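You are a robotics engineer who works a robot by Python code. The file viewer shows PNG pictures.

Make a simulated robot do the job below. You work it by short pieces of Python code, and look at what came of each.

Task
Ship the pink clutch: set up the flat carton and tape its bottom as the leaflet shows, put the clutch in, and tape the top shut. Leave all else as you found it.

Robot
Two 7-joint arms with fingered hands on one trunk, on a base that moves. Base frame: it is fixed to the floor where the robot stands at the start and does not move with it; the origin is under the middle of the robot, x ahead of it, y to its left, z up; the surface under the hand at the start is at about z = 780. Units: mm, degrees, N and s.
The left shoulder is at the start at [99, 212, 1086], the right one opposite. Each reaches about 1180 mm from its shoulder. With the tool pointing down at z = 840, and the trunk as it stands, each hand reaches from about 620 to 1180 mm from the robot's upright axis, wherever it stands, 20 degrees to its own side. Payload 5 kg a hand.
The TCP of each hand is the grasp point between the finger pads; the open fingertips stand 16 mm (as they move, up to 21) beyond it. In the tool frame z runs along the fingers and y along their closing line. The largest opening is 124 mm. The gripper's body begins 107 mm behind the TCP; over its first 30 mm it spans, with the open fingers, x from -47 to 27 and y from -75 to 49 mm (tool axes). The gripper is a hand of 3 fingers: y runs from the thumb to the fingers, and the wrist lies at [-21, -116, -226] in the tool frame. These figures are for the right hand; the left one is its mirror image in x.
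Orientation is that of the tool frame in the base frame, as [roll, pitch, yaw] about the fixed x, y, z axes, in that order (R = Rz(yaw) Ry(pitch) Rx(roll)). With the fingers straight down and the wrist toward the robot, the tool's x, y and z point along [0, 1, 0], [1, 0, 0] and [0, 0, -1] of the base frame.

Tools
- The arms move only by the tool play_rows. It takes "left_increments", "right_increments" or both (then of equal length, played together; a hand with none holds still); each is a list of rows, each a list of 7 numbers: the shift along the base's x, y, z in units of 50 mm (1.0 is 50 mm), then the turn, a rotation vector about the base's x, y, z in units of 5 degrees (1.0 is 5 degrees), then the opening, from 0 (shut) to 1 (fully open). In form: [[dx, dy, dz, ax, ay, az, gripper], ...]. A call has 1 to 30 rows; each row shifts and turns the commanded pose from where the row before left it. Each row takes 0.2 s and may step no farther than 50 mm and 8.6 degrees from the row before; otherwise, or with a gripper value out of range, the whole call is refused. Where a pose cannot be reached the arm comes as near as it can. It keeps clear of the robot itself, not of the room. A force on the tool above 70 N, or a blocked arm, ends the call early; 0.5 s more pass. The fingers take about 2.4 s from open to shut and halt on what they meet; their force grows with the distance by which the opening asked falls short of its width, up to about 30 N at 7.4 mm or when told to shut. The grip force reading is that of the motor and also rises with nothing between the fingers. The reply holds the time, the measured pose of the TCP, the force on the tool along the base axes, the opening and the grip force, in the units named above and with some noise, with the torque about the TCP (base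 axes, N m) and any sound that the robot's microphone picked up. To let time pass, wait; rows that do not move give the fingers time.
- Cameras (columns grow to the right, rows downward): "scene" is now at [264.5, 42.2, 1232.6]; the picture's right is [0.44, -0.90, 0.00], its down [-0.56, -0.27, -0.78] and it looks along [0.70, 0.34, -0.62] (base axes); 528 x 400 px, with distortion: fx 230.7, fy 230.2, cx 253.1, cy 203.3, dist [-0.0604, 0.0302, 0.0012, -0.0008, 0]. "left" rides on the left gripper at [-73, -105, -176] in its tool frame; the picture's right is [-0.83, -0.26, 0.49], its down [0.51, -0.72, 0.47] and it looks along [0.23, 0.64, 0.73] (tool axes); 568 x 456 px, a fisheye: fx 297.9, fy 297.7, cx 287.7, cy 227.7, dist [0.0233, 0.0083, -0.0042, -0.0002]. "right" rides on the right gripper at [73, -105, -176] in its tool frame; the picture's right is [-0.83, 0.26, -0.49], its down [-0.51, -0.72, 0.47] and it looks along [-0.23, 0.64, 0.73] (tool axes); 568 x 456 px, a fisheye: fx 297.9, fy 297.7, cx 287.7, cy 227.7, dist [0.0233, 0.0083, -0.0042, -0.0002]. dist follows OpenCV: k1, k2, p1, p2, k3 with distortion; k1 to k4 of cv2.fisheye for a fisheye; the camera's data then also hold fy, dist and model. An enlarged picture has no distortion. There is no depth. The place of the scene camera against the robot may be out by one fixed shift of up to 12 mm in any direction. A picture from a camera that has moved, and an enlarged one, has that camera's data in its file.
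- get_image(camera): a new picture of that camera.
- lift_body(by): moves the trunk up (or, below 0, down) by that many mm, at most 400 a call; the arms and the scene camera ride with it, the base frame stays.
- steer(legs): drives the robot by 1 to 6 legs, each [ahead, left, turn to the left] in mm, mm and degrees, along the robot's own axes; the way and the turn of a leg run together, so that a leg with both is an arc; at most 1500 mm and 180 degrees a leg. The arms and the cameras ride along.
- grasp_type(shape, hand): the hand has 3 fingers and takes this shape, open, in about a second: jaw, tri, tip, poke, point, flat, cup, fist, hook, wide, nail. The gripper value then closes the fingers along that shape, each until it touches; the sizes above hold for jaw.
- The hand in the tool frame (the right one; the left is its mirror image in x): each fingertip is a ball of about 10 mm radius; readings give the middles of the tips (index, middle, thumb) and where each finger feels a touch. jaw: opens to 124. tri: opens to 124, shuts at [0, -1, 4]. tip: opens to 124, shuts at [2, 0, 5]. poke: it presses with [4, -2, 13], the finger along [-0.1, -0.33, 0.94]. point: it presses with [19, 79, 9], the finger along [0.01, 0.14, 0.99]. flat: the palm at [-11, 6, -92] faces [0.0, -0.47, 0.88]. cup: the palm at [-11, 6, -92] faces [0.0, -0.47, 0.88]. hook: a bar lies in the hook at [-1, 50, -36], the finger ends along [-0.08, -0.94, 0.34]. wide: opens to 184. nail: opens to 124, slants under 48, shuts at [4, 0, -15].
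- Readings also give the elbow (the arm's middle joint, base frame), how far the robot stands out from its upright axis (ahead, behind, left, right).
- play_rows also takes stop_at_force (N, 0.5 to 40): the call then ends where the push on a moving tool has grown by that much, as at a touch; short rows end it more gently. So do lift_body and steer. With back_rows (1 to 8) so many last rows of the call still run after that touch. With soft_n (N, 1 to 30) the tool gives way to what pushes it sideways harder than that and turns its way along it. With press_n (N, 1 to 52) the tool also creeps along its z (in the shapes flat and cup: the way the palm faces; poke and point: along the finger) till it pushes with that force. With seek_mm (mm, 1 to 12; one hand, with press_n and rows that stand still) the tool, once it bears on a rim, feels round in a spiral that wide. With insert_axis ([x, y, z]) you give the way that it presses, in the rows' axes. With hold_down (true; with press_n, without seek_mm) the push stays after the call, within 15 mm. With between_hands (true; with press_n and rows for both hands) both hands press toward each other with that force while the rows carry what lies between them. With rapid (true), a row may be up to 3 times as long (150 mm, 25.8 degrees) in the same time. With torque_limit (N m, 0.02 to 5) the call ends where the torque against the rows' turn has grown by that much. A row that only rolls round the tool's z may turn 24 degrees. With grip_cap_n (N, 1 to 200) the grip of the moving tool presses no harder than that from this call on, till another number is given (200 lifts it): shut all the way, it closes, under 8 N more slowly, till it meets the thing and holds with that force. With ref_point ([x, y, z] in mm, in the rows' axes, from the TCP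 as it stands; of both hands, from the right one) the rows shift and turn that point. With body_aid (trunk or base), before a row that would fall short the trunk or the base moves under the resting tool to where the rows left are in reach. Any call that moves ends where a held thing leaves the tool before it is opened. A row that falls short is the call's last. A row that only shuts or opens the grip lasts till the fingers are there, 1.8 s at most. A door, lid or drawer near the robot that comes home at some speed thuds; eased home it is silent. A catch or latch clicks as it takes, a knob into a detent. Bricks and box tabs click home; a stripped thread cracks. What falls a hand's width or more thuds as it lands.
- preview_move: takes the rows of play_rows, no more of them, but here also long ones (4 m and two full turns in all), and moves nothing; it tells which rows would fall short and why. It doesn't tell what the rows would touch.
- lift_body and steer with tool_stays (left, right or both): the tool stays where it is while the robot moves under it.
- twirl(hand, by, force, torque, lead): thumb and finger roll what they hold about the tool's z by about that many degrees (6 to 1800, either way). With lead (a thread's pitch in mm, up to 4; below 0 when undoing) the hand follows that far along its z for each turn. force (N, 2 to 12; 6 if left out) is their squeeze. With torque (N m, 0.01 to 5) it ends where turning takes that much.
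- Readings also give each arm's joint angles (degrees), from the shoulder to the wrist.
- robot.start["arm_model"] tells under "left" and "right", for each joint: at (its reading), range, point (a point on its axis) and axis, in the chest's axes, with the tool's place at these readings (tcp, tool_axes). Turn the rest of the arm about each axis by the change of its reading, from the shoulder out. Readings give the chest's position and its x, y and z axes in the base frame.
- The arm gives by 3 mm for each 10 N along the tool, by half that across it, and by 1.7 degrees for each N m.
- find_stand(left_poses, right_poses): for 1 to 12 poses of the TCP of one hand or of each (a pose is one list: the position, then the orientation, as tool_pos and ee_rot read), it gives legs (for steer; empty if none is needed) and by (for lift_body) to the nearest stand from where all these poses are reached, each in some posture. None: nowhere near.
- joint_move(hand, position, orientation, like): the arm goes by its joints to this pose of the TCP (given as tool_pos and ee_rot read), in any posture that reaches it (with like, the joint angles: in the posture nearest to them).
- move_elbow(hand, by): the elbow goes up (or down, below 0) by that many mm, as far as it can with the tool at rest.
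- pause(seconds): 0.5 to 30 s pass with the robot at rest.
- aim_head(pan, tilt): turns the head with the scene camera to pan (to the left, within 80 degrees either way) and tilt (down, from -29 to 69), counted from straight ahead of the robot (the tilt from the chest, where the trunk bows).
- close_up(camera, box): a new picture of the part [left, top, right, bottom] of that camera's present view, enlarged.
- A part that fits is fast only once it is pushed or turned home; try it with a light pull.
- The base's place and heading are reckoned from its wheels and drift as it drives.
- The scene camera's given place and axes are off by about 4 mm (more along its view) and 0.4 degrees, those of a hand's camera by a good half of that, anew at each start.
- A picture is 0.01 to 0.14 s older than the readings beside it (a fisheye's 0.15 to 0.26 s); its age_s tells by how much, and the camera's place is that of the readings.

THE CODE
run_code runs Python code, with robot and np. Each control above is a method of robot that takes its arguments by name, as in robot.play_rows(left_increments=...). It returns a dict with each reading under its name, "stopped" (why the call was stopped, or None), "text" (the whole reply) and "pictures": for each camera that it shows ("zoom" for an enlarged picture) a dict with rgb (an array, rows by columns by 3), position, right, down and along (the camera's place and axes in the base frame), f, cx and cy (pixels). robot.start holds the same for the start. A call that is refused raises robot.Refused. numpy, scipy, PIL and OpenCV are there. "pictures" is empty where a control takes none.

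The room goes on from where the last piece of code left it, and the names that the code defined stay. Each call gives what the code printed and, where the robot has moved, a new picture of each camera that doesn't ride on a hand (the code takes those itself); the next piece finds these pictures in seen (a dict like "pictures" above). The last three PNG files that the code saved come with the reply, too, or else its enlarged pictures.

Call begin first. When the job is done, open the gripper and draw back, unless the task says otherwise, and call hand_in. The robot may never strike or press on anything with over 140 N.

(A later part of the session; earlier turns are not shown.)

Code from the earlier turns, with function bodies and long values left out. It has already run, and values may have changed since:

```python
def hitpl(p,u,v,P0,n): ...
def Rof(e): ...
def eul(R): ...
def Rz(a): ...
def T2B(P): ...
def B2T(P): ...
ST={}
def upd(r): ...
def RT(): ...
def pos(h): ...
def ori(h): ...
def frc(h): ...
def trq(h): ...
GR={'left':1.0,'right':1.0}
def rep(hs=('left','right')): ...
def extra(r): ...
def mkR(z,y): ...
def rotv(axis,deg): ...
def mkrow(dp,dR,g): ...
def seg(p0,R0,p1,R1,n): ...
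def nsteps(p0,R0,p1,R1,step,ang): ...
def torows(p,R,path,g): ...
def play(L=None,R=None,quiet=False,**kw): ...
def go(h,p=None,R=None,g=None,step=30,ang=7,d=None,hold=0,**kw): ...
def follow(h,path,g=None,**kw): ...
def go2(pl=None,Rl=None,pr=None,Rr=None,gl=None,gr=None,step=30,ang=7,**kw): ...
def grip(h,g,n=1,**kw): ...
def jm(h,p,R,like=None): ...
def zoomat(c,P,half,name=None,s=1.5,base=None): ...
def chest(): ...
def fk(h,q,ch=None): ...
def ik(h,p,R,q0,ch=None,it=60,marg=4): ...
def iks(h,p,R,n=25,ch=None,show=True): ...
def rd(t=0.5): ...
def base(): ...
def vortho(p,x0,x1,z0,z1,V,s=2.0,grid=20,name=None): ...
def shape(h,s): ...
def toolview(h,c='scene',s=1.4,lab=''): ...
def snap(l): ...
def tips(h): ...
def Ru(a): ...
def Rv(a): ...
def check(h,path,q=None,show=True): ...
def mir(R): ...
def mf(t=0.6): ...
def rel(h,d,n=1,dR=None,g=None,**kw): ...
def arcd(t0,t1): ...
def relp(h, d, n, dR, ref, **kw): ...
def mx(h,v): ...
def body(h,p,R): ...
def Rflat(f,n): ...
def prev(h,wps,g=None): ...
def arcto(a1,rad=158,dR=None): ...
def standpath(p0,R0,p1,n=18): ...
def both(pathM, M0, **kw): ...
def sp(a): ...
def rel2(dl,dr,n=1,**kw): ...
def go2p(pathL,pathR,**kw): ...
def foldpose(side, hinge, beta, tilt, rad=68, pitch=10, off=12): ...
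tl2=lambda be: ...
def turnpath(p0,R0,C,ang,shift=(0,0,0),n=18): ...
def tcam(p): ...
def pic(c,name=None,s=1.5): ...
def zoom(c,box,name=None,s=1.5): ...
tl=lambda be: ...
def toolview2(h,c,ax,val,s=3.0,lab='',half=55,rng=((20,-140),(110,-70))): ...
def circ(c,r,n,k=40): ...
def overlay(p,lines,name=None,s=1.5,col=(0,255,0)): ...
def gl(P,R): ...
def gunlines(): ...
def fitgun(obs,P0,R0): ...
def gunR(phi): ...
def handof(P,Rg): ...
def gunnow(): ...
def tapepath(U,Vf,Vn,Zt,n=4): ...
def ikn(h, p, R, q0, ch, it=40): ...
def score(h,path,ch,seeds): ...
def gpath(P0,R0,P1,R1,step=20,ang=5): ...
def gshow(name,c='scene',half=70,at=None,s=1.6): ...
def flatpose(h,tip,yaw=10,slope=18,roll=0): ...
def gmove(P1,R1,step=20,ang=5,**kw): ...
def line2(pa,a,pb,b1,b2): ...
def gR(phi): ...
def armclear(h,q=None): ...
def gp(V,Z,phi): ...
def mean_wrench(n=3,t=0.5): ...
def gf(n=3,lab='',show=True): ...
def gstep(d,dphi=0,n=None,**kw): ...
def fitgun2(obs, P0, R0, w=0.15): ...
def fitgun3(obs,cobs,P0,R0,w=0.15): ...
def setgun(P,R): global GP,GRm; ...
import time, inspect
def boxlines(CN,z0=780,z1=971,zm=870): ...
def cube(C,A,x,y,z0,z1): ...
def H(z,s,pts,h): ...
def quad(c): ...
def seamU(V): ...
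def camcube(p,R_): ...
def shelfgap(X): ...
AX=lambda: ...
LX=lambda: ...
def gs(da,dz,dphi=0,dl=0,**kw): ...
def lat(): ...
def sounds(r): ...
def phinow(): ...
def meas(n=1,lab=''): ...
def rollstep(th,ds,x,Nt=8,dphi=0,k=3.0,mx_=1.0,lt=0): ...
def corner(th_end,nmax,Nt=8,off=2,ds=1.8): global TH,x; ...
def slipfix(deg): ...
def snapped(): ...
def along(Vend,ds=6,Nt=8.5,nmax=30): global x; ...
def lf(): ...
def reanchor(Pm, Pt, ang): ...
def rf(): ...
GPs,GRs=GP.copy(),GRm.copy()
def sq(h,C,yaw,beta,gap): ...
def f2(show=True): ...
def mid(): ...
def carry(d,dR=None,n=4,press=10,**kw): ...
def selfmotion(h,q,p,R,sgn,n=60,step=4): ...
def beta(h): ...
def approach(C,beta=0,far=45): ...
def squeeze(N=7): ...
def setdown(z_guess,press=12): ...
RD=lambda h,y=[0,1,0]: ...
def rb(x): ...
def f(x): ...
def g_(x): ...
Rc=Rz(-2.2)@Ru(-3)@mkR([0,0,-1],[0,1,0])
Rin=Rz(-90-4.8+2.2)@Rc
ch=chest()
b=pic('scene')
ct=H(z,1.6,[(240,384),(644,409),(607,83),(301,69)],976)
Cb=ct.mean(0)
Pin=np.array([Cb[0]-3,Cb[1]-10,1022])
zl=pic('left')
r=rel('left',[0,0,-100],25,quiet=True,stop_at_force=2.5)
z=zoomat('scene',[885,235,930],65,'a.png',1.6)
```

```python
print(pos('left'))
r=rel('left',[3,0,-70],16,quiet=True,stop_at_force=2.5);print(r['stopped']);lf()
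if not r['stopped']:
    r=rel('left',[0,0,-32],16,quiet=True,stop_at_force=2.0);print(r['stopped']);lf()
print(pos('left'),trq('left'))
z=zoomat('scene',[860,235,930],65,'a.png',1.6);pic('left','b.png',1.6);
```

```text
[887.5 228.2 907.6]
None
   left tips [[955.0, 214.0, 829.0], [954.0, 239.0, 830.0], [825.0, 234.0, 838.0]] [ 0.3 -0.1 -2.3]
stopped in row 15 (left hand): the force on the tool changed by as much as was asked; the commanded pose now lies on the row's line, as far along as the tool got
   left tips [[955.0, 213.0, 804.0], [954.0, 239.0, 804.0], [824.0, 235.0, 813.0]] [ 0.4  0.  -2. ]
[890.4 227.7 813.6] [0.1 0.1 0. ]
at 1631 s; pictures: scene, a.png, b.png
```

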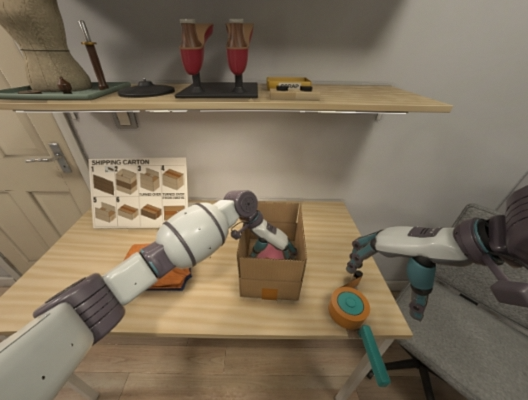

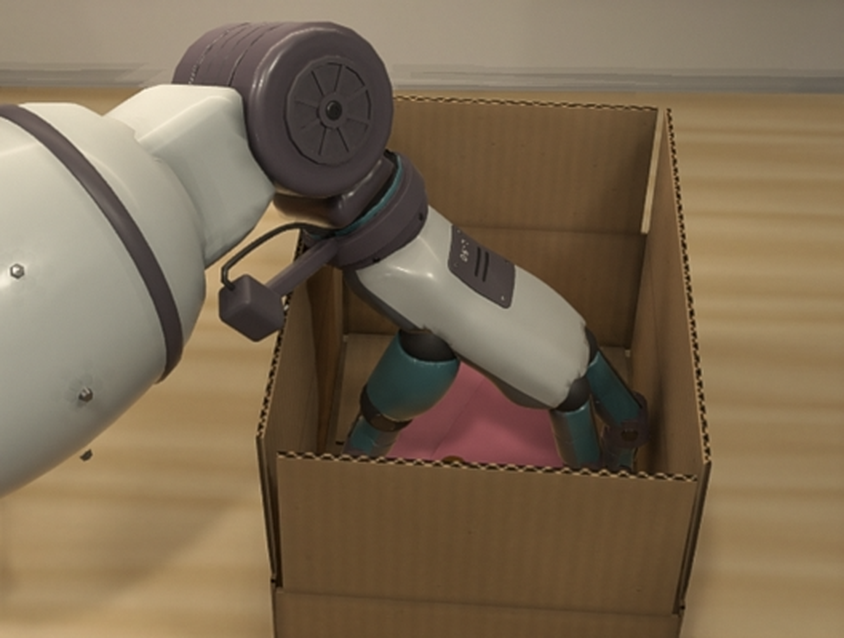

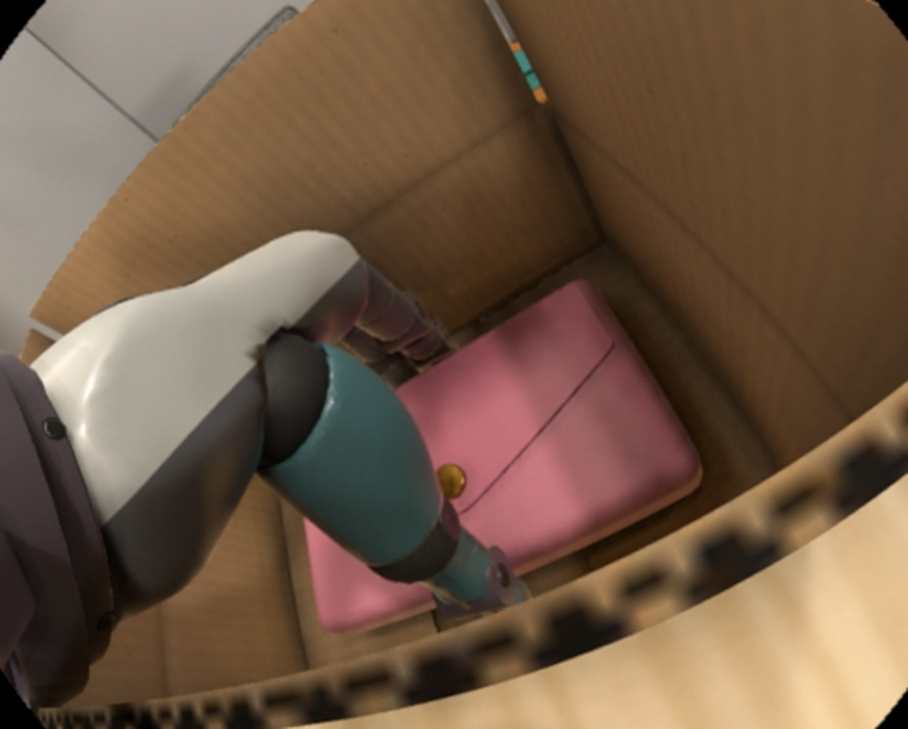

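```python
for i in range(3):
    r=rel('left',[0.7,0,-1.7],1,quiet=True);F=lf()
    if F[2]>0.3:break
r=grip('left',0.93,2,quiet=True);sounds(r);print(ST['left_finger_gap'],ST['left_grip_force']);r=grip('left',0.99,2,quiet=True);sounds(r);print(ST['left_finger_gap'],ST['left_grip_force']);lf()
r=rel('left',[-2,0,40],10,quiet=True,stop_at_force=3);print(r['stopped']);lf()
r=grip('left',0.6,2,quiet=True)
r=rel('left',[0,-5,150],12,quiet=True);lf()
r=rel('left',[-170,-70,10],8,quiet=True)
z=zoomat('scene',[890,235,900],65,'a.png',1.6);pic('left','b.png',1.6);
```

```text
left tips [[956.0, 215.0, 802.0], [954.0, 240.0, 802.0], [826.0, 234.0, 811.0]] [ 0.3 -0.2 -1.3]
   left tips [[958.0, 213.0, 802.0], [956.0, 238.0, 802.0], [828.0, 233.0, 810.0]] [-0.3 -0.   1.6]
115.2 0.1
116.3 0.1
   left tips [[960.0, 214.0, 804.0], [961.0, 239.0, 803.0], [822.0, 232.0, 813.0]] [-1.4  0.2  0.3]
None
   left tips [[960.0, 214.0, 843.0], [964.0, 239.0, 842.0], [821.0, 234.0, 852.0]] [-0.2  0.   0.3]
   left tips [[937.0, 211.0, 993.0], [939.0, 235.0, 993.0], [843.0, 226.0, 999.0]] [-0.9  0.   0. ]
at 1647 s; pictures: scene, a.png, b.png
```

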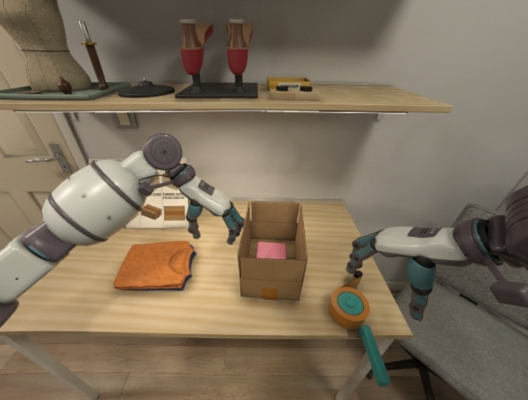

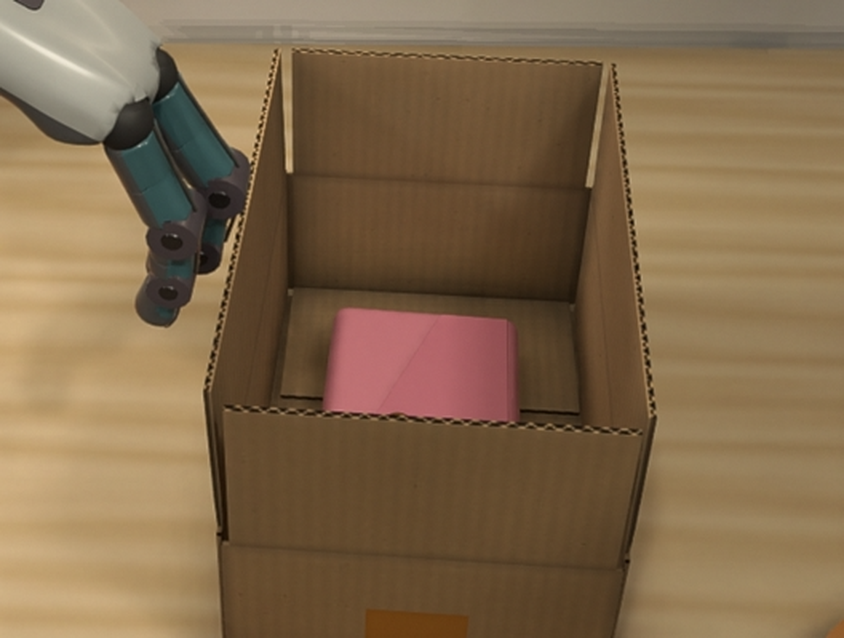

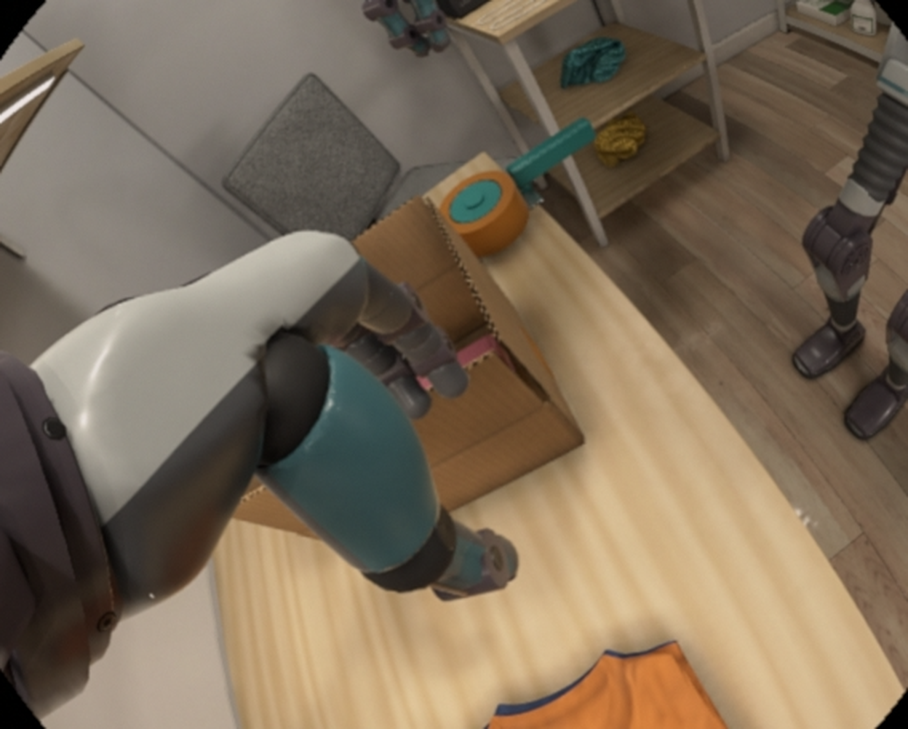

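```python
z=zoomat('scene',[890,235,870],75,'a.png',1.6)
```

```text
at 1647 s; pictures: a.png
```

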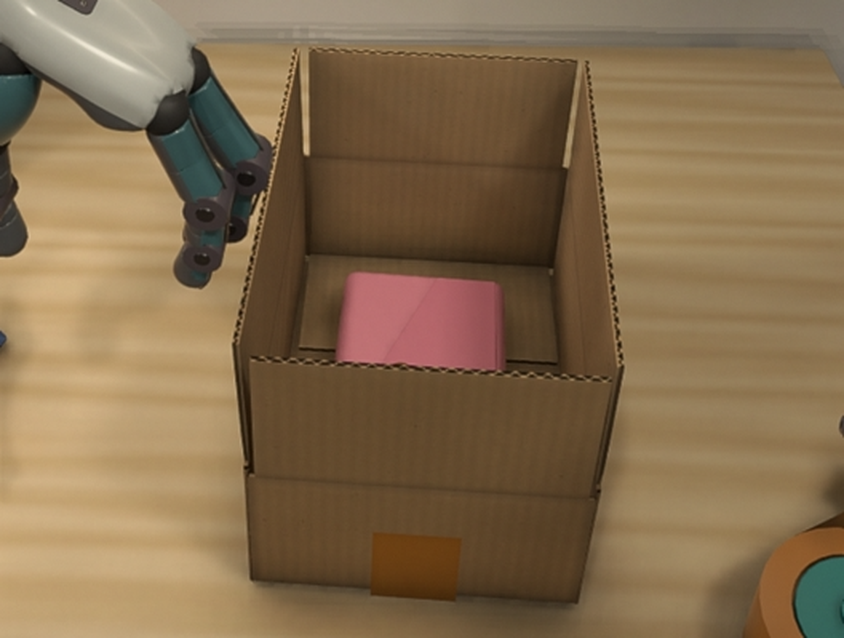

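```python
cb=H(z,1.6,[(251,578),(578,602)],783);print('near bottom',cb)
YB=np.degrees(np.arctan2(*(cb[1]-cb[0])[::-1]));print(YB)
n_=Rz(YB)@np.array([0,1.,0]);P0=np.r_[cb[0],783]
for nm,pts in (('crease',[(250,475),(597,498)]),('flap top',[(252,359),(611,380)]),('tail top',[(373,533),(461,539)])):
    print(nm,[hitpl(z,u/1.6,v/1.6,P0,n_).round(1) for u,v in pts])
for nm,pts in (('far crease',[(310,156),(564,168)]),('far top',[(310,49),(577,61)])):
    print(nm,[hitpl(z,u/1.6,v/1.6,P0+n_*256,n_).round(1) for u,v in pts])
```

```text
near bottom [[790.8 118.8]
 [973.2 104.1]]
-4.613646584195413
crease [array([793.3, 118.6, 875.3]), array([972.4, 104.1, 875.8])]
flap top [array([797.1, 118.3, 964.5]), array([967.9, 104.5, 965.4])]
tail top [array([858.6, 113.3, 832.7]), array([905.7, 109.5, 832.9])]
far crease [array([823.1, 373. , 881.5]), array([994.5, 359.2, 882.4])]
far top [array([823.5, 373. , 970.5]), array([993.1, 359.3, 970.6])]
at 1647 s; pictures: none, as the robot has not moved
```

```python
YB=-5.0;a_=Rz(YB)@np.array([0,1.,0]);l_=Rz(YB)@np.array([1.,0,0])
HN=np.array([882,109,878.5]);HF=HN+a_*257
BALLS=np.array([[8,8,5],[-16,8,5],[0,-9,4.]])
def padpose(h,hinge,inw,beta,R,rad=68,gap=0,side=0):
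    b=np.radians(beta);up=np.array([0,0,1.]);t=inw*np.sin(b)+up*np.cos(b);n=-inw*np.cos(b)+up*np.sin(b)
    B=np.array([R@mx(h,v) for v in BALLS]);k=np.argmin(B@n);lat=np.cross(up,inw)
    c=hinge+t*rad+n*(11.5+gap)
    p=c-B[k];p=p-lat*((p+B.mean(0)-hinge)@lat)+lat*side
    return p,R
def Rnear(beta): return Rz(YB)@Ru(np.interp(beta,[0,124],[22,0]))@mkR([0,0,-1],[0,1,0])
def Rfar(beta): return Rz(YB)@Ru(np.interp(beta,[0,90,124],[-12,0,5]))@Rv(-5)@mkR([0,0,-1],[-1,0,0])
BS=list(range(0,125,4))
pl=[padpose('left',HN,a_,b,Rnear(b)) for b in BS];pr=[padpose('right',HF,-a_,b,Rfar(b),side=0) for b in BS]
for i in (0,11,22,31): print(BS[i],pl[i][0].round(),body('left',*pl[i]),'\n   ',pr[i][0].round(),body('right',*pr[i]))
pl0=padpose('left',HN,a_,0,Rnear(0),gap=22);pr0=padpose('right',HF,-a_,0,Rfar(0),gap=22)
ql,_,_=check('left',seg(pos('left'),ori('left'),pl0[0]+[0,0,70],pl0[1],14));check('left',pl,ql)
qr,_,_=check('right',seg(pos('right'),ori('right'),pr0[0]+[0,0,55],pr0[1],14));check('right',pr,qr)
```

```text
0 [883.  88. 948.] {'cam': array([ 941.,  -81., 1072.]), 'wrist': array([ 845., -102., 1114.]), 'heel': array([ 870.,  -58., 1056.]), 'thumbbase': array([882.,  17., 990.]), 'knuckle': array([ 883.,   85., 1049.])} 
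    [908. 385. 950.] {'cam': array([ 994.,  345., 1146.]), 'wrist': array([1010.,  446., 1176.]), 'heel': array([ 992.,  412., 1110.]), 'thumbbase': array([ 953.,  391., 1019.]), 'knuckle': array([ 867.,  408., 1040.])}
44 [887. 139. 938.] {'cam': array([ 947.,  -12., 1083.]), 'wrist': array([ 852.,  -27., 1129.]), 'heel': array([ 876.,    9., 1065.]), 'thumbbase': array([887.,  74., 989.]), 'knuckle': array([ 888.,  149., 1039.])} 
    [904. 335. 940.] {'cam': array([ 988.,  274., 1131.]), 'wrist': array([1003.,  372., 1172.]), 'heel': array([ 986.,  345., 1102.]), 'thumbbase': array([ 948.,  333., 1009.]), 'knuckle': array([ 862.,  348., 1031.])}
88 [891. 185. 897.] {'cam': array([ 953.,   55., 1061.]), 'wrist': array([ 858.,   46., 1109.]), 'heel': array([ 882.,   73., 1041.]), 'thumbbase': array([891., 127., 956.]), 'knuckle': array([893., 209., 996.])} 
    [901. 306. 898.] {'cam': array([ 984.,  226., 1083.]), 'wrist': array([ 999.,  319., 1133.]), 'heel': array([ 982.,  299., 1061.]), 'thumbbase': array([945., 297., 967.]), 'knuckle': array([858., 310., 990.])}
124 [891. 180. 854.] {'cam': array([ 954.,   69., 1030.]), 'wrist': array([ 860.,   67., 1080.]), 'heel': array([ 883.,   86., 1009.]), 'thumbbase': array([892., 130., 919.]), 'knuckle': array([894., 215., 949.])} 
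    [899. 286. 854.] {'cam': array([ 981.,  190., 1032.]), 'wrist': array([ 995.,  278., 1090.]), 'heel': array([ 979.,  265., 1016.]), 'thumbbase': array([942., 271., 923.]), 'knuckle': array([856., 282., 946.])}
check left err 0.0 margin 7 q [  63.   20.  -57.  136.   -4. -105.   55.] elbow [ 479. -151.  932.]
check left err 0.1 margin 13 q [ 63.  18. -53. 107.  14. -91.  51.] elbow [ 501. -146.  928.]
check right err 0.3 margin 5 q [109.   2. -57.   9.  90. -94. -75.] elbow [1027.   26. 1252.]
check right err 0.2 margin 24 q [ 80.  29. -58.  79.  79. -71. -49.] elbow [1250.  -82. 1055.]
at 1647 s; pictures: none, as the robot has not moved
```

```python
r=upd(robot.steer(legs=[[10,-30,12]]));extra(r);print(base())
r=play(L=[[0]*6+[0.0]]*2,R=[[0]*6+[0.0]]*2,grip_cap_n=20,quiet=True);print(ST['left_fingertips'],ST['right_fingertips'])
z=zoomat('scene',[890,235,870],75);
cq=np.array([HN-l_*91-a_*1.5,HN+l_*91-a_*1.5,HF+l_*91+a_*1.5,HF-l_*91+a_*1.5])[:,:2]
overlay(z,boxlines(cq,780,968,878.5),'a.png',1.6)
ql,_,_=check('left',seg(pos('left'),ori('left'),pl0[0]+[0,0,50],pl0[1],14));check('left',pl,ql)
qr,_,_=check('right',seg(pos('right'),ori('right'),pr0[0]+[0,0,50],pr0[1],14));check('right',pr,qr)
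```

```text
[ 861.2 -502.6  102.2]
[[-6.5, 6.4, 5.2], [14.9, 2.4, 3.2], [0.8, -7.1, 2.1]] [[10.2, 3.4, 4.9], [-14.2, 1.9, 3.3], [-0.1, -7.2, 2.2]]
check left err 0.0 margin 10 q [ 61.  14. -62. 133.  -5. -98.  50.] elbow [ 491. -215.  910.]
check left err 0.1 margin 16 q [ 63.   9. -57. 103.  13. -89.  45.] elbow [ 531. -184.  921.]
check right err 0.1 margin 5 q [ 96.  28. -52.  49.  92. -92. -54.] elbow [1163.   56. 1167.]
check right err 0.1 margin 26 q [ 74.  44. -53.  90.  79. -68. -42.] elbow [1296.  -45. 1062.]
at 1654 s; pictures: scene, a.png
```

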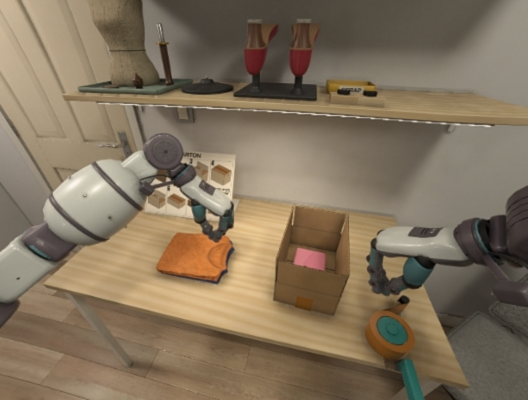

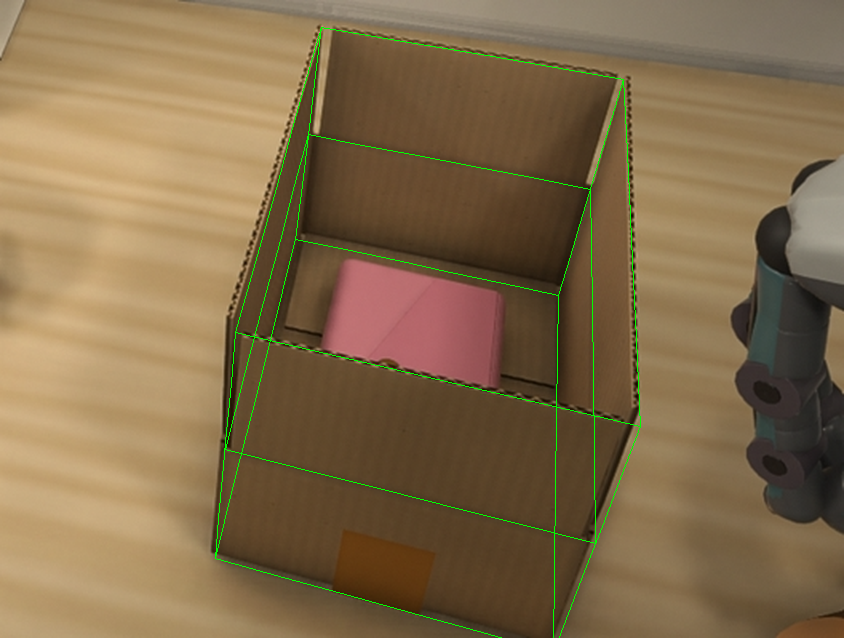

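```python
pl=[padpose('left',HN,a_,b,Rnear(b),rad=64) for b in BS];pr=[padpose('right',HF,-a_,b,Rfar(b),rad=64) for b in BS]
pl0=padpose('left',HN,a_,0,Rnear(0),gap=25,rad=64);pr0=padpose('right',HF,-a_,0,Rfar(0),gap=28,rad=64)
r=go2([700,20,990],Rz(-25)@pl0[1],[1075,130,985],pr0[1],quiet=True);print(r['stopped'])
r=go2(pl0[0]+[-30,-15,10],pl0[1],[1075,pr0[0][1]-12,955],pr0[1],quiet=True,step=20);print(r['stopped'],pos('right'))
r=go2(pl0[0],pl0[1],pr0[0],pr0[1],quiet=True,step=10,stop_at_force=3);print(r['stopped'],pos('left'),pos('right'),ST['left_joint angles'],ST['right_joint angles'])
s=pic('scene','s.png',1.8);pic('right','r.png',1.5);pic('left','l.png',1.5);
```

```text
None
None [1076.8  400.8  956.3]
None [879.9  63.  942.3] [908.9 412.6 944.5] [46.2, 11.7, -55.8, 131.2, -13.7, -89.0, 41.0] [94.0, 26.8, -53.2, 44.4, 91.3, -89.3, -57.3]
at 1667 s; pictures: scene, s.png, r.png, l.png
```

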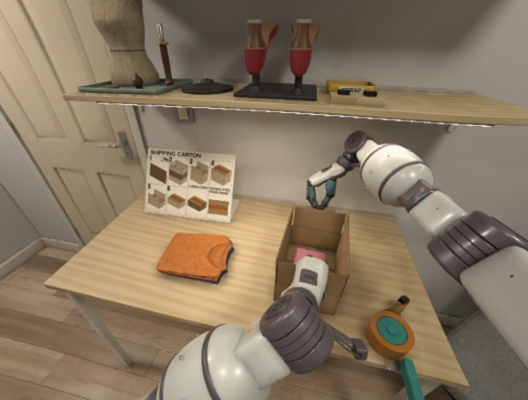

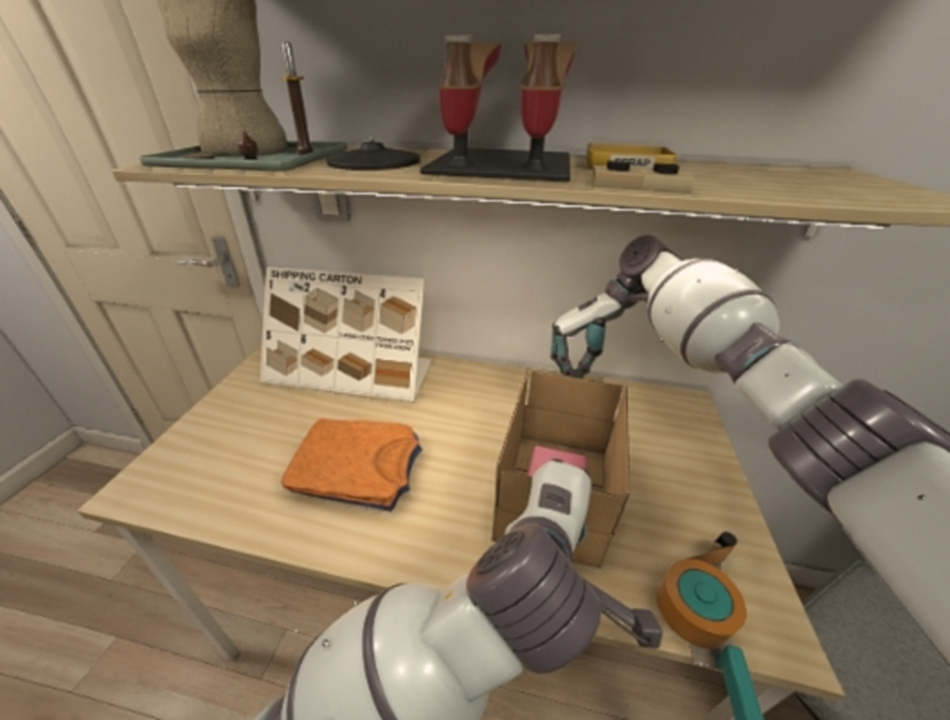

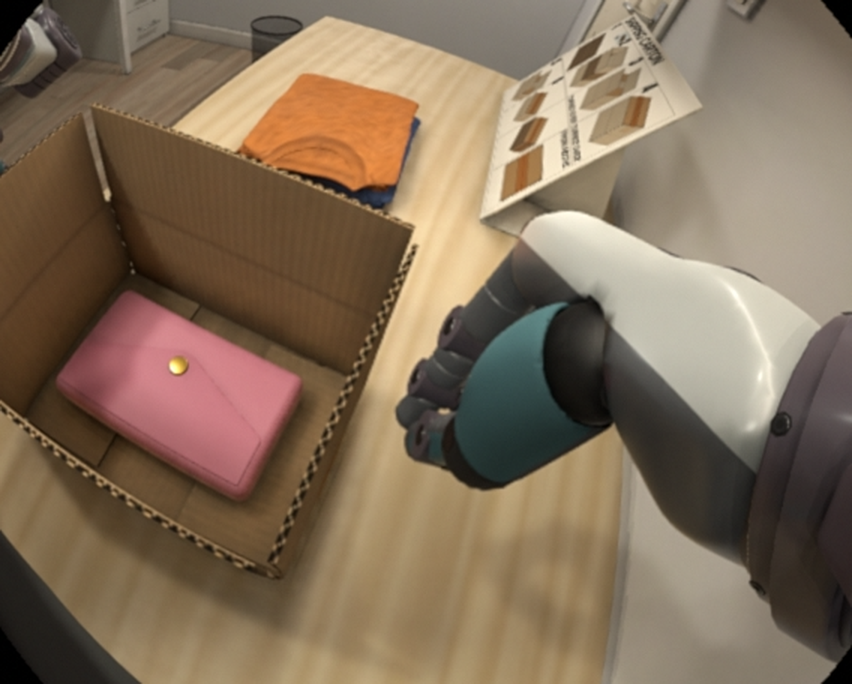

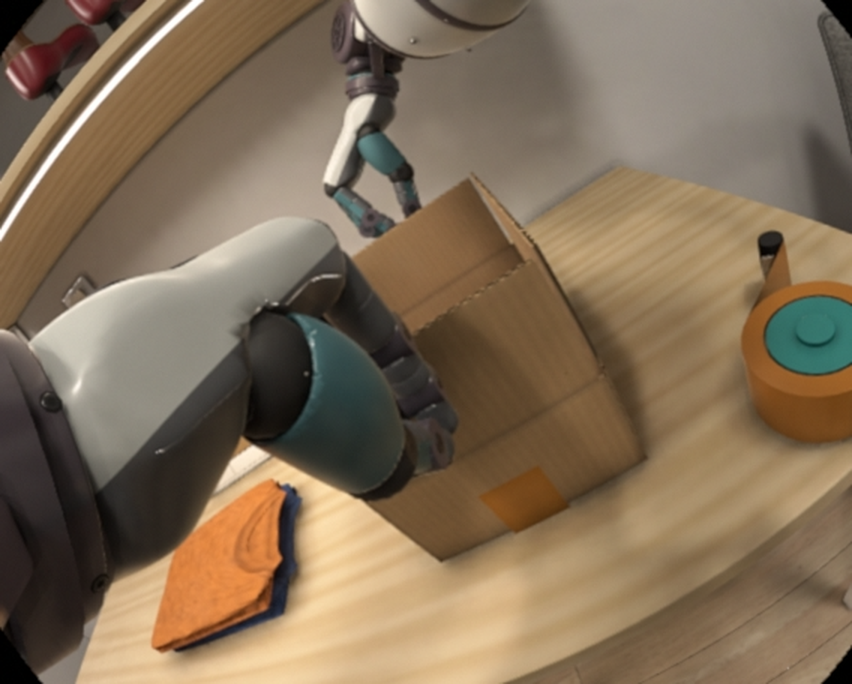

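```python
def two(pl,pr,**kw):
    r=play(L=torows(pos('left'),ori('left'),pl,GR['left']),R=torows(pos('right'),ori('right'),pr,GR['right']),quiet=True,**kw);sounds(r)
    if r['stopped']:print('STOP',r['stopped'])
    return r
r=go2(*pl[0],*pr[0],step=5,quiet=True);f2()
two(pl[1:8],pr[1:8]);f2()
two(pl[8:16],pr[8:16]);f2()
pic('right','r.png',1.5);z=zoomat('scene',[890,235,900],75,'a.png',1.6)
```

```text
L [884.5  88.  944. ] [-0.2 -1.4 -0. ] R [907.8 386.  947.3] [ 0.7  1.4 -0.4] touch [[False, True, False], [True, True, True]]
   L [882.9 119.1 941.8] [-1.1 -3.5  1.2] R [905.8 353.8 944.7] [0.8 4.4 0.9] touch [[False, True, False], [True, True, True]]
   L [889.  149.9 925.3] [-0.4 -2.8  2.5] R [902.  323.6 927.6] [0.2 2.9 1.6] touch [[False, True, False], [True, True, True]]
at 1674 s; pictures: scene, r.png, a.png
```

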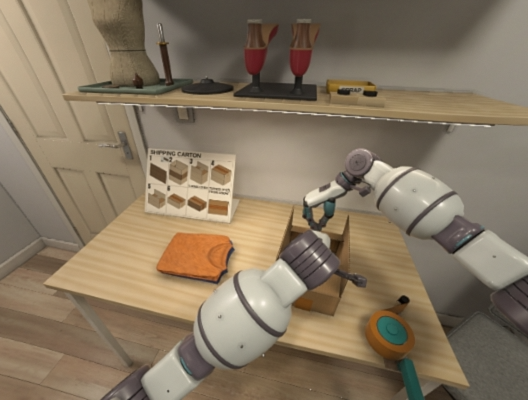

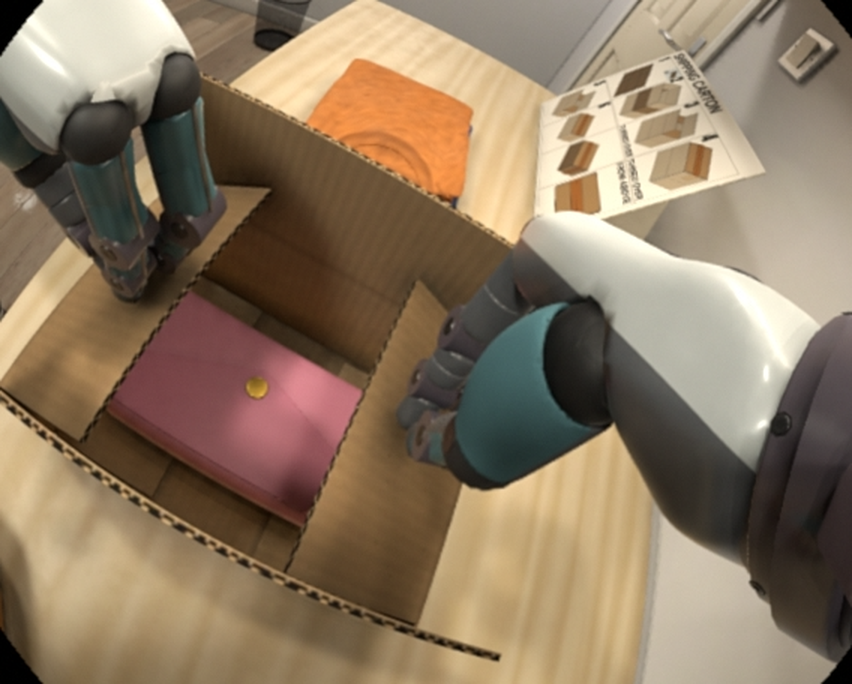

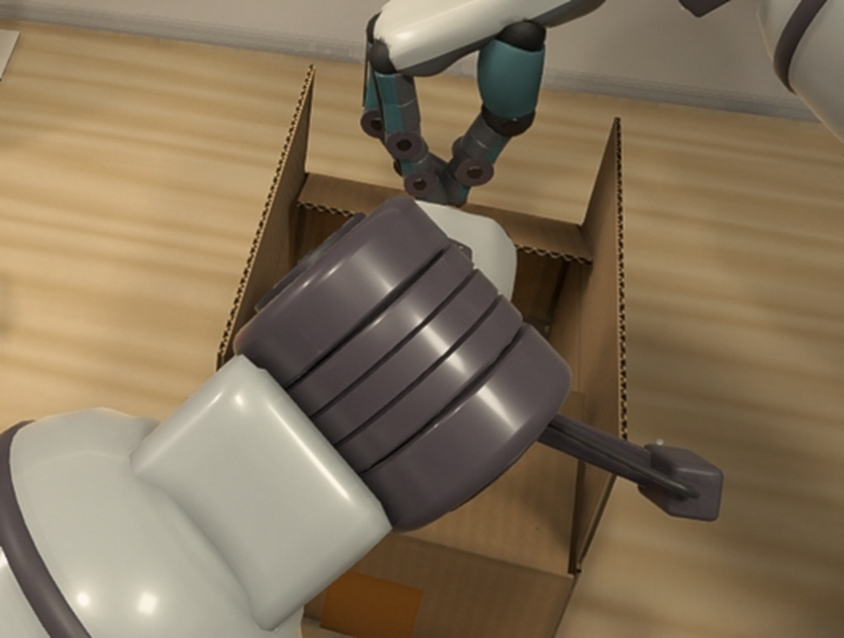

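```python
two(pl[16:24],pr[16:24]);f2()
two(pl[24:],pr[24:],stop_at_force=7);f2()
pic('right','r.png',1.5)
rd(1.0)
r=rel2([0,-3,75],[0,3,75],10,quiet=True);f2()
pic('right','r2.png',1.5);pic('left','l.png',1.5);
```

```text
L [892.5 181.7 893.6] [ 0.2 -0.3  2.9] R [900.7 284.5 892.7] [-0.3 -0.   2.1] touch [[False, True, False], [True, True, True]]
   L [890.  176.5 855.5] [-0.5  0.9  3.6] R [898.  288.6 856.4] [ 0.  -0.5  3.9] touch [[False, True, False], [True, True, True]]
   L [889.5 172.4 928.3] [0.2 0.2 0.1] R [897.8 293.7 928.8] [-0.2  0.4 -0.2] touch [[False, True, False], [True, True, True]]
at 1683 s; pictures: scene, r.png, r2.png, l.png
```

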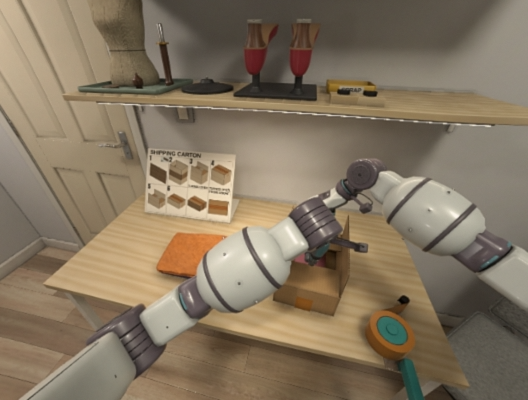

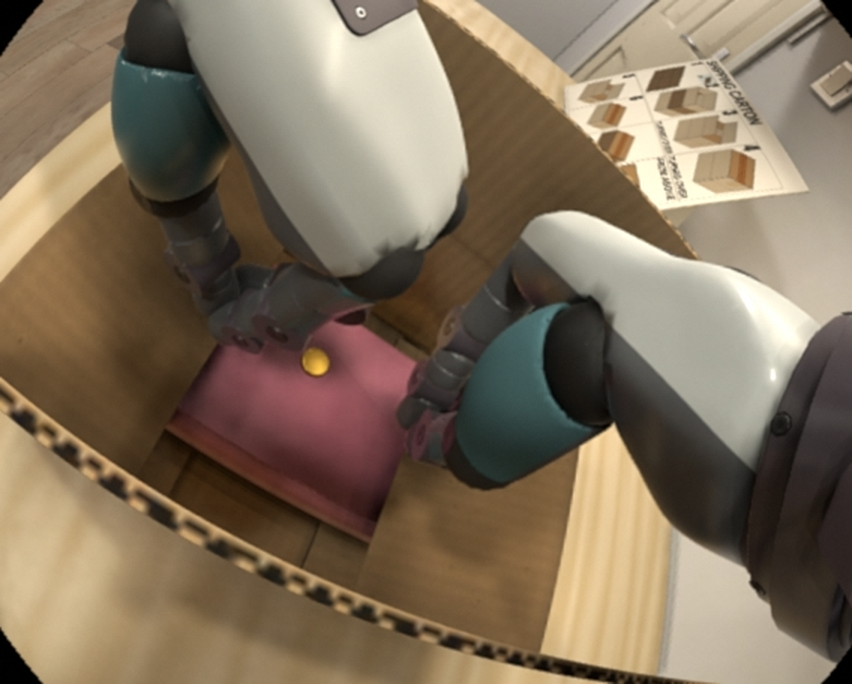

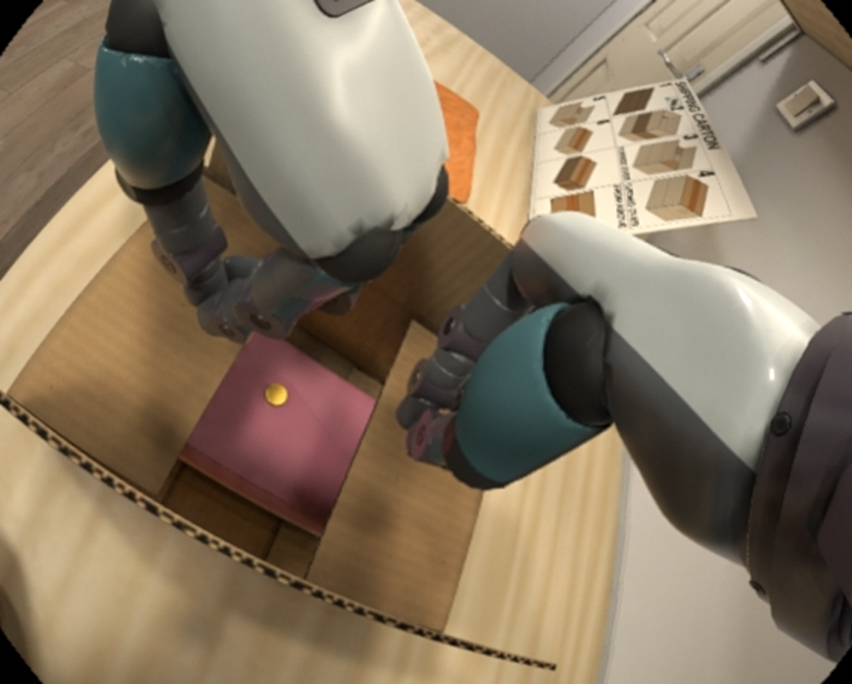

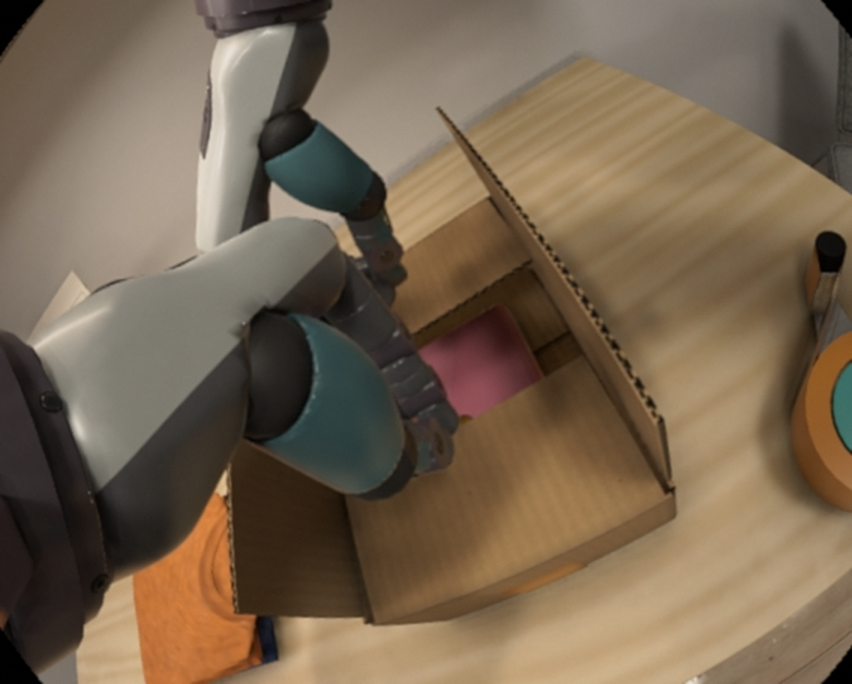

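```python
r=rel2([0,-70,80],[0,-70,75],8,quiet=True)
Cc=(HN+HF)/2;HL=Cc-l_*89.5+[0,0,3];HR=Cc+l_*89.5+[0,0,3]
def Rlong(s,beta): return Rz(YB)@Rv(-s*np.interp(beta,[0,90],[35,28]))@Ru(6)@mkR([0,0,-1],[s,0,0])
def longp(h,beta,gap=0):
    s=1 if h=='left' else -1
    return padpose(h,HL if s>0 else HR,l_*s,beta,Rlong(s,beta),rad=np.interp(beta,[0,90],[66,58]),gap=gap)
BL=list(range(0,91,5))
pl=[longp('left',b) for b in BL];pr=[longp('right',b) for b in BL]
pl0=longp('left',0,30);pr0=longp('right',0,30);print(pl0[0],pr0[0],pl[-1][0],pr[-1][0],body('right',*pr0))
ql,_,_=check('left',seg(pos('left'),ori('left'),pl0[0]+[-20,-30,60],pl0[1],14));check('left',pl,ql)
qr,_,_=check('right',seg(pos('right'),ori('right'),pr0[0]+[20,-30,60],pr0[1],14));check('right',pr,qr)
r=go2(pl0[0]+[-20,-30,60],pl0[1],pr0[0]+[20,-30,60],pr0[1],quiet=True,step=20,ang=5);print(r['stopped'])
r=go2(*pl0,*pr0,quiet=True,step=12);print(r['stopped'],ST['left_joint angles'],ST['right_joint angles'])
z=zoomat('scene',[890,235,880],85);overlay(z,boxlines(cq,780,971,880),'a.png',1.6);
```

```text
[752.6 246.2 947.7] [1033.3  221.6  947.7] [867.6 236.1 900.7] [918.3 231.7 900.7] {'cam': array([1207.,  115., 1025.]), 'wrist': array([1257.,  199., 1067.]), 'heel': array([1197.,  191., 1019.]), 'thumbbase': array([1110.,  203.,  972.]), 'knuckle': array([1058.,  209., 1045.])}
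check left err 0.1 margin 17 q [ 76.  27. -45.  80. 118. -74. -73.] elbow [ 370. -177. 1032.]
check left err 0.2 margin 39 q [ 76.  16. -55.  75. 107. -66. -73.] elbow [ 454. -139. 1007.]
check right err 0.0 margin 28 q [ 39.  70. -19. 103. 136. -53. -78.] elbow [1472. -228. 1121.]
check right err 0.0 margin 35 q [ 55.  55. -38.  98. 113. -47. -66.] elbow [1386. -147. 1043.]
None
None [74.6, 21.6, -44.5, 71.8, 114.4, -75.9, -78.7] [44.1, 63.6, -24.6, 97.0, 131.8, -53.4, -80.1]
at 1691 s; pictures: scene, a.png
```

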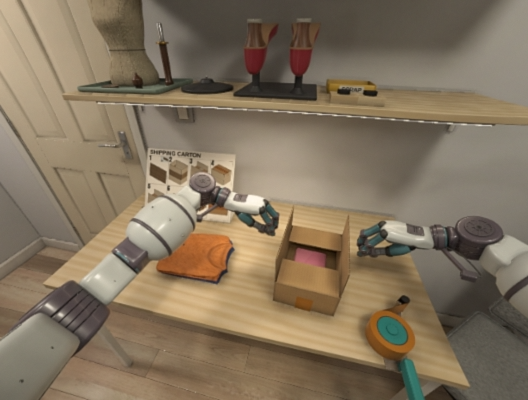

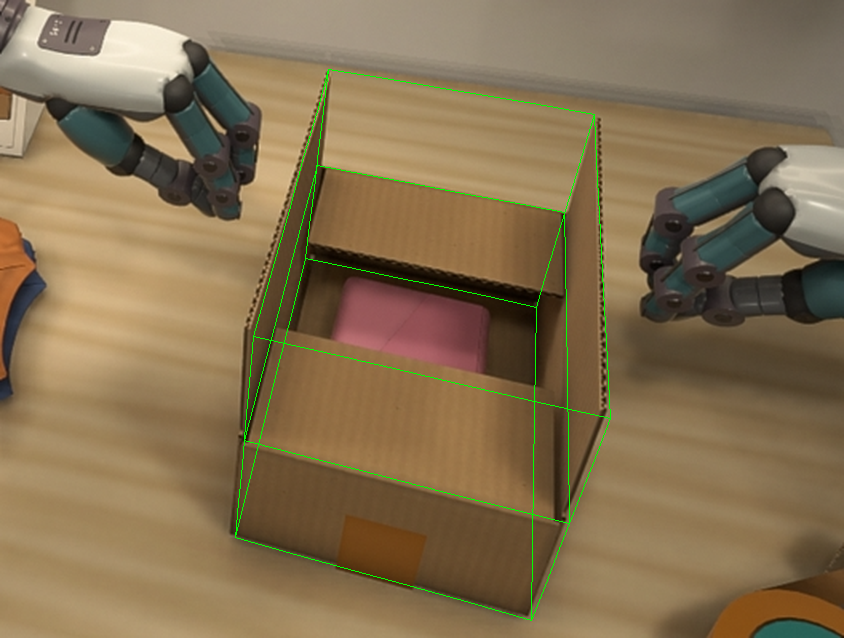

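```python
def longp(h,beta,gap=0):
    s=1 if h=='left' else -1
    return padpose(h,(HL if s>0 else HR)-l_*2,l_*s,beta,Rlong(s,beta),rad=np.interp(beta,[0,90],[66,54]),gap=gap)
pl=[longp('left',b) for b in BL];pr=[longp('right',b) for b in BL]
r=go2(*pl[0],*pr[0],step=6,quiet=True);f2()
two(pl[1:9],pr[1:9]);f2()
two(pl[9:17],pr[9:17]);f2()
z=zoomat('scene',[890,235,880],75,'a.png',1.6)
two(pl[17:],pr[17:],stop_at_force=8);f2()
z=zoomat('scene',[890,235,880],75,'b.png',1.6)
```

```text
L [781.  243.5 947.2] [-0.4 -0.1 -0.1] R [1003.5  222.5  948. ] [ 1.8  0.4 -0.4] touch [[False, True, False], [False, True, False]]
   L [818.6 239.7 939.6] [-6.7  1.8  2.9] R [960.6 229.6 935.5] [ 6.9 -1.1  2.1] touch [[False, True, False], [False, True, False]]
   L [860.9 235.4 912.1] [-3.  -0.3  4.7] R [920.7 230.3 914.1] [ 3.1 -0.2  4. ] touch [[False, True, False], [False, True, False]]
   L [861.7 237.  902.9] [-3.1 -1.1  9.3] R [919.4 231.2 902.4] [ 3.1 -2.1  7.4] touch [[False, True, False], [False, True, False]]
at 1700 s; pictures: scene, a.png, b.png
```

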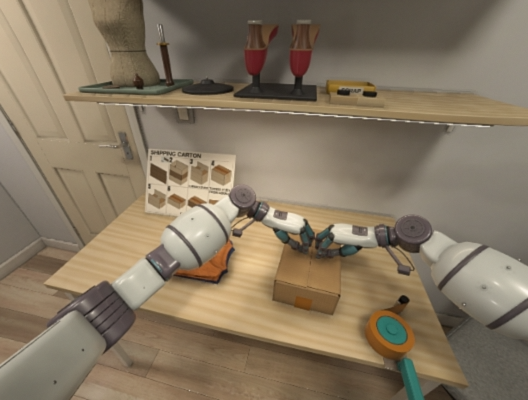

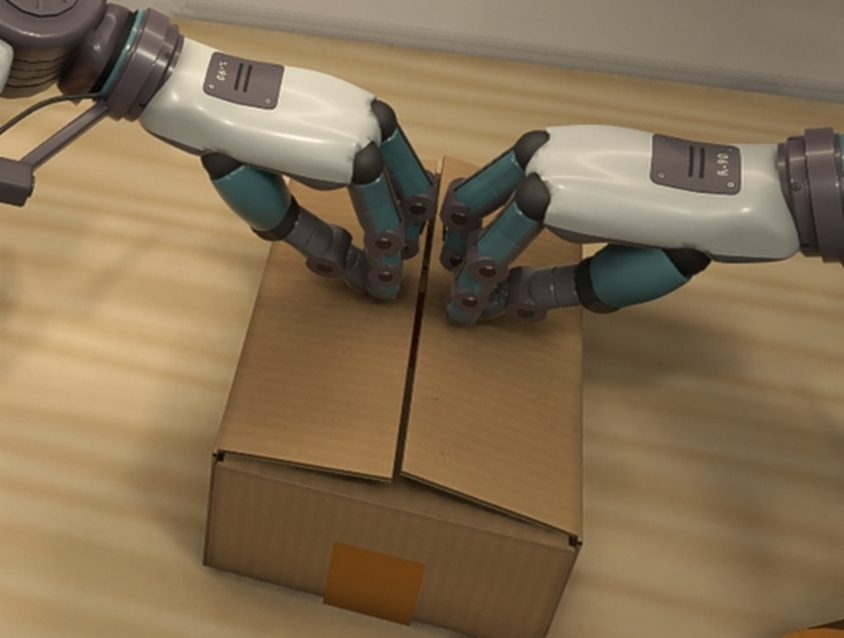

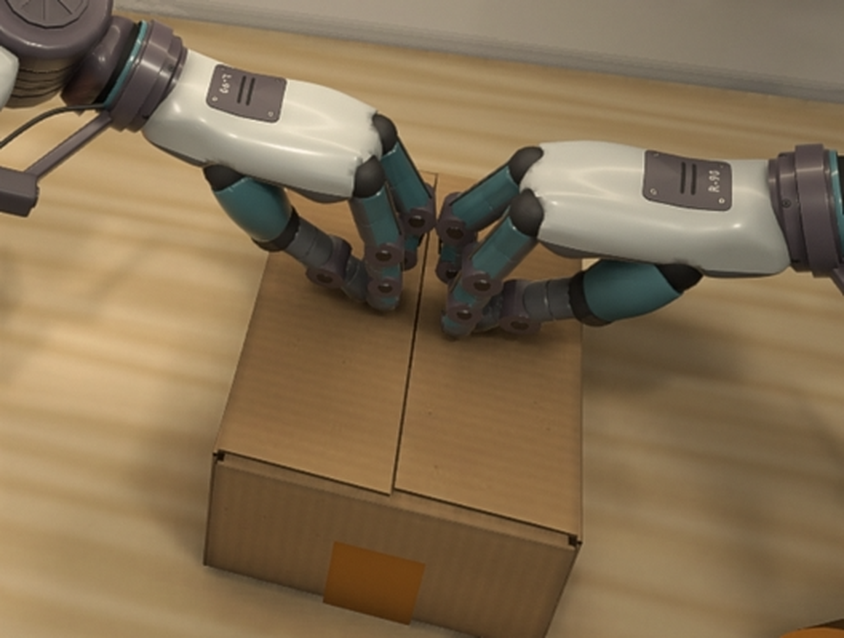

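```python
rd(3.0)
r=rel2([-12,0,45],[12,0,45],8,quiet=True);r=rel2([-90,-60,40],[110,-90,40],6,quiet=True)
z=zoomat('scene',[890,235,880],75,'a.png',1.6)
GP,GRm=GPs.copy(),GRs.copy()
b0=base();c0=chest()
def chestat(U,V,hd,dz=0):
    Q=Rz(hd-b0[2]);return (np.r_[U,V,0]+Q@(c0[0]-np.r_[b0[:2],0])+[0,0,dz],Q@c0[1])
def gposeD(Cd,psi,s,Z,phi,tw=0):
    Q=Rz(-psi);return handof(np.r_[Cd,0]+Q@[0,s,0]+[0,0,Z],Q@gunR(phi+tw))
PA=[(145,840,88),(142,884,88),(138,895,45),(130,898,3),(60,898,3),(0,898,3)]
PB=[(0,898,3),(-65,898,3),(-130,898,-3),(-138,895,-45),(-142,884,-95),(-142,838,-102),(-142,838,-70),(-142,838,-35)]
def deskgap(pts):
    w,e=pts[5],pts[3];d=(e-w)/np.linalg.norm(e-w);m=[]
    for t,rad in((0,58),(80,55),(150,80),(220,75),(300,55),(400,60)):
        X=w+d*t;m.append(np.linalg.norm(X-np.clip(X,[0,-8,745],[1270,650,780]))-rad)
    return min(m)
def evalp(ch,Cd,psi,PP,q):
    mm=99;ee=0;dg=999
    for s,Z,phi in PP:
        p,R_=gposeD(Cd,psi,s,Z,phi);q,e,m,pts=ikn('right',p,R_,q,ch,it=25);mm=min(mm,m);ee=max(ee,e);dg=min(dg,deskgap(pts))
    return q,ee,mm,dg
Cd=np.array([1165,130.]);res=[]
t0=time.time()
for U in (700,850,1000):
  for V in (-420,-520,-620):
    for hd in (45,60,75):
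        ch=chestat(U,V,hd);q=np.array([84,10,-35,43,55,-84,133.])
        q,e1,m1,d1=evalp(ch,Cd,45,PA,q);q,e2,m2,d2=evalp(ch,Cd,45,PB,q)
        print(U,V,hd,'A e%.0f m%.0f d%.0f | B e%.0f m%.0f d%.0f'%(e1,m1,d1,e2,m2,d2))
print(time.time()-t0)
```

```text
700 -420 45 A e112 m0 d143 | B e0 m14 d50
700 -420 60 A e49 m0 d128 | B e0 m12 d50
700 -420 75 A e0 m21 d115 | B e0 m6 d50
700 -520 45 A e200 m0 d162 | B e0 m12 d50
700 -520 60 A e147 m0 d150 | B e0 m15 d50
700 -520 75 A e89 m0 d136 | B e0 m16 d50
700 -620 45 A e297 m0 d170 | B e0 m6 d50
700 -620 60 A e1924 m0 d180 | B e1480 m0 d906
700 -620 75 A e199 m0 d157 | B e0 m14 d50
850 -420 45 A e1772 m0 d173 | B e1439 m0 d871
850 -420 60 A e0 m15 d116 | B e0 m11 d50
850 -420 75 A e0 m15 d106 | B e0 m4 d50
850 -520 45 A e134 m0 d152 | B e0 m5 d50
850 -520 60 A e71 m0 d140 | B e0 m8 d50
850 -520 75 A e3 m10 d125 | B e0 m10 d50
850 -620 45 A e1624 m0 d169 | B e1655 m0 d219
850 -620 60 A e174 m0 d164 | B e0 m4 d50
850 -620 75 A e117 m0 d149 | B e0 m7 d50
1000 -420 45 A e0 m5 d127 | B e29 m0 d50
1000 -420 60 A e0 m9 d117 | B e11 m0 d33
1000 -420 75 A e0 m12 d99 | B e0 m1 d14
1000 -520 45 A e2047 m0 d196 | B e2198 m0 d814
1000 -520 60 A e18 m5 d139 | B e37 m0 d50
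1000 -520 75 A e0 m10 d127 | B e20 m0 d38
1000 -620 45 A e1121 m0 d49 | B e1864 m0 d425
1000 -620 60 A e129 m0 d160 | B e68 m0 d50
1000 -620 75 A e64 m0 d149 | B e49 m0 d50
6.17410135269165
at 1707 s; pictures: scene, a.png
```

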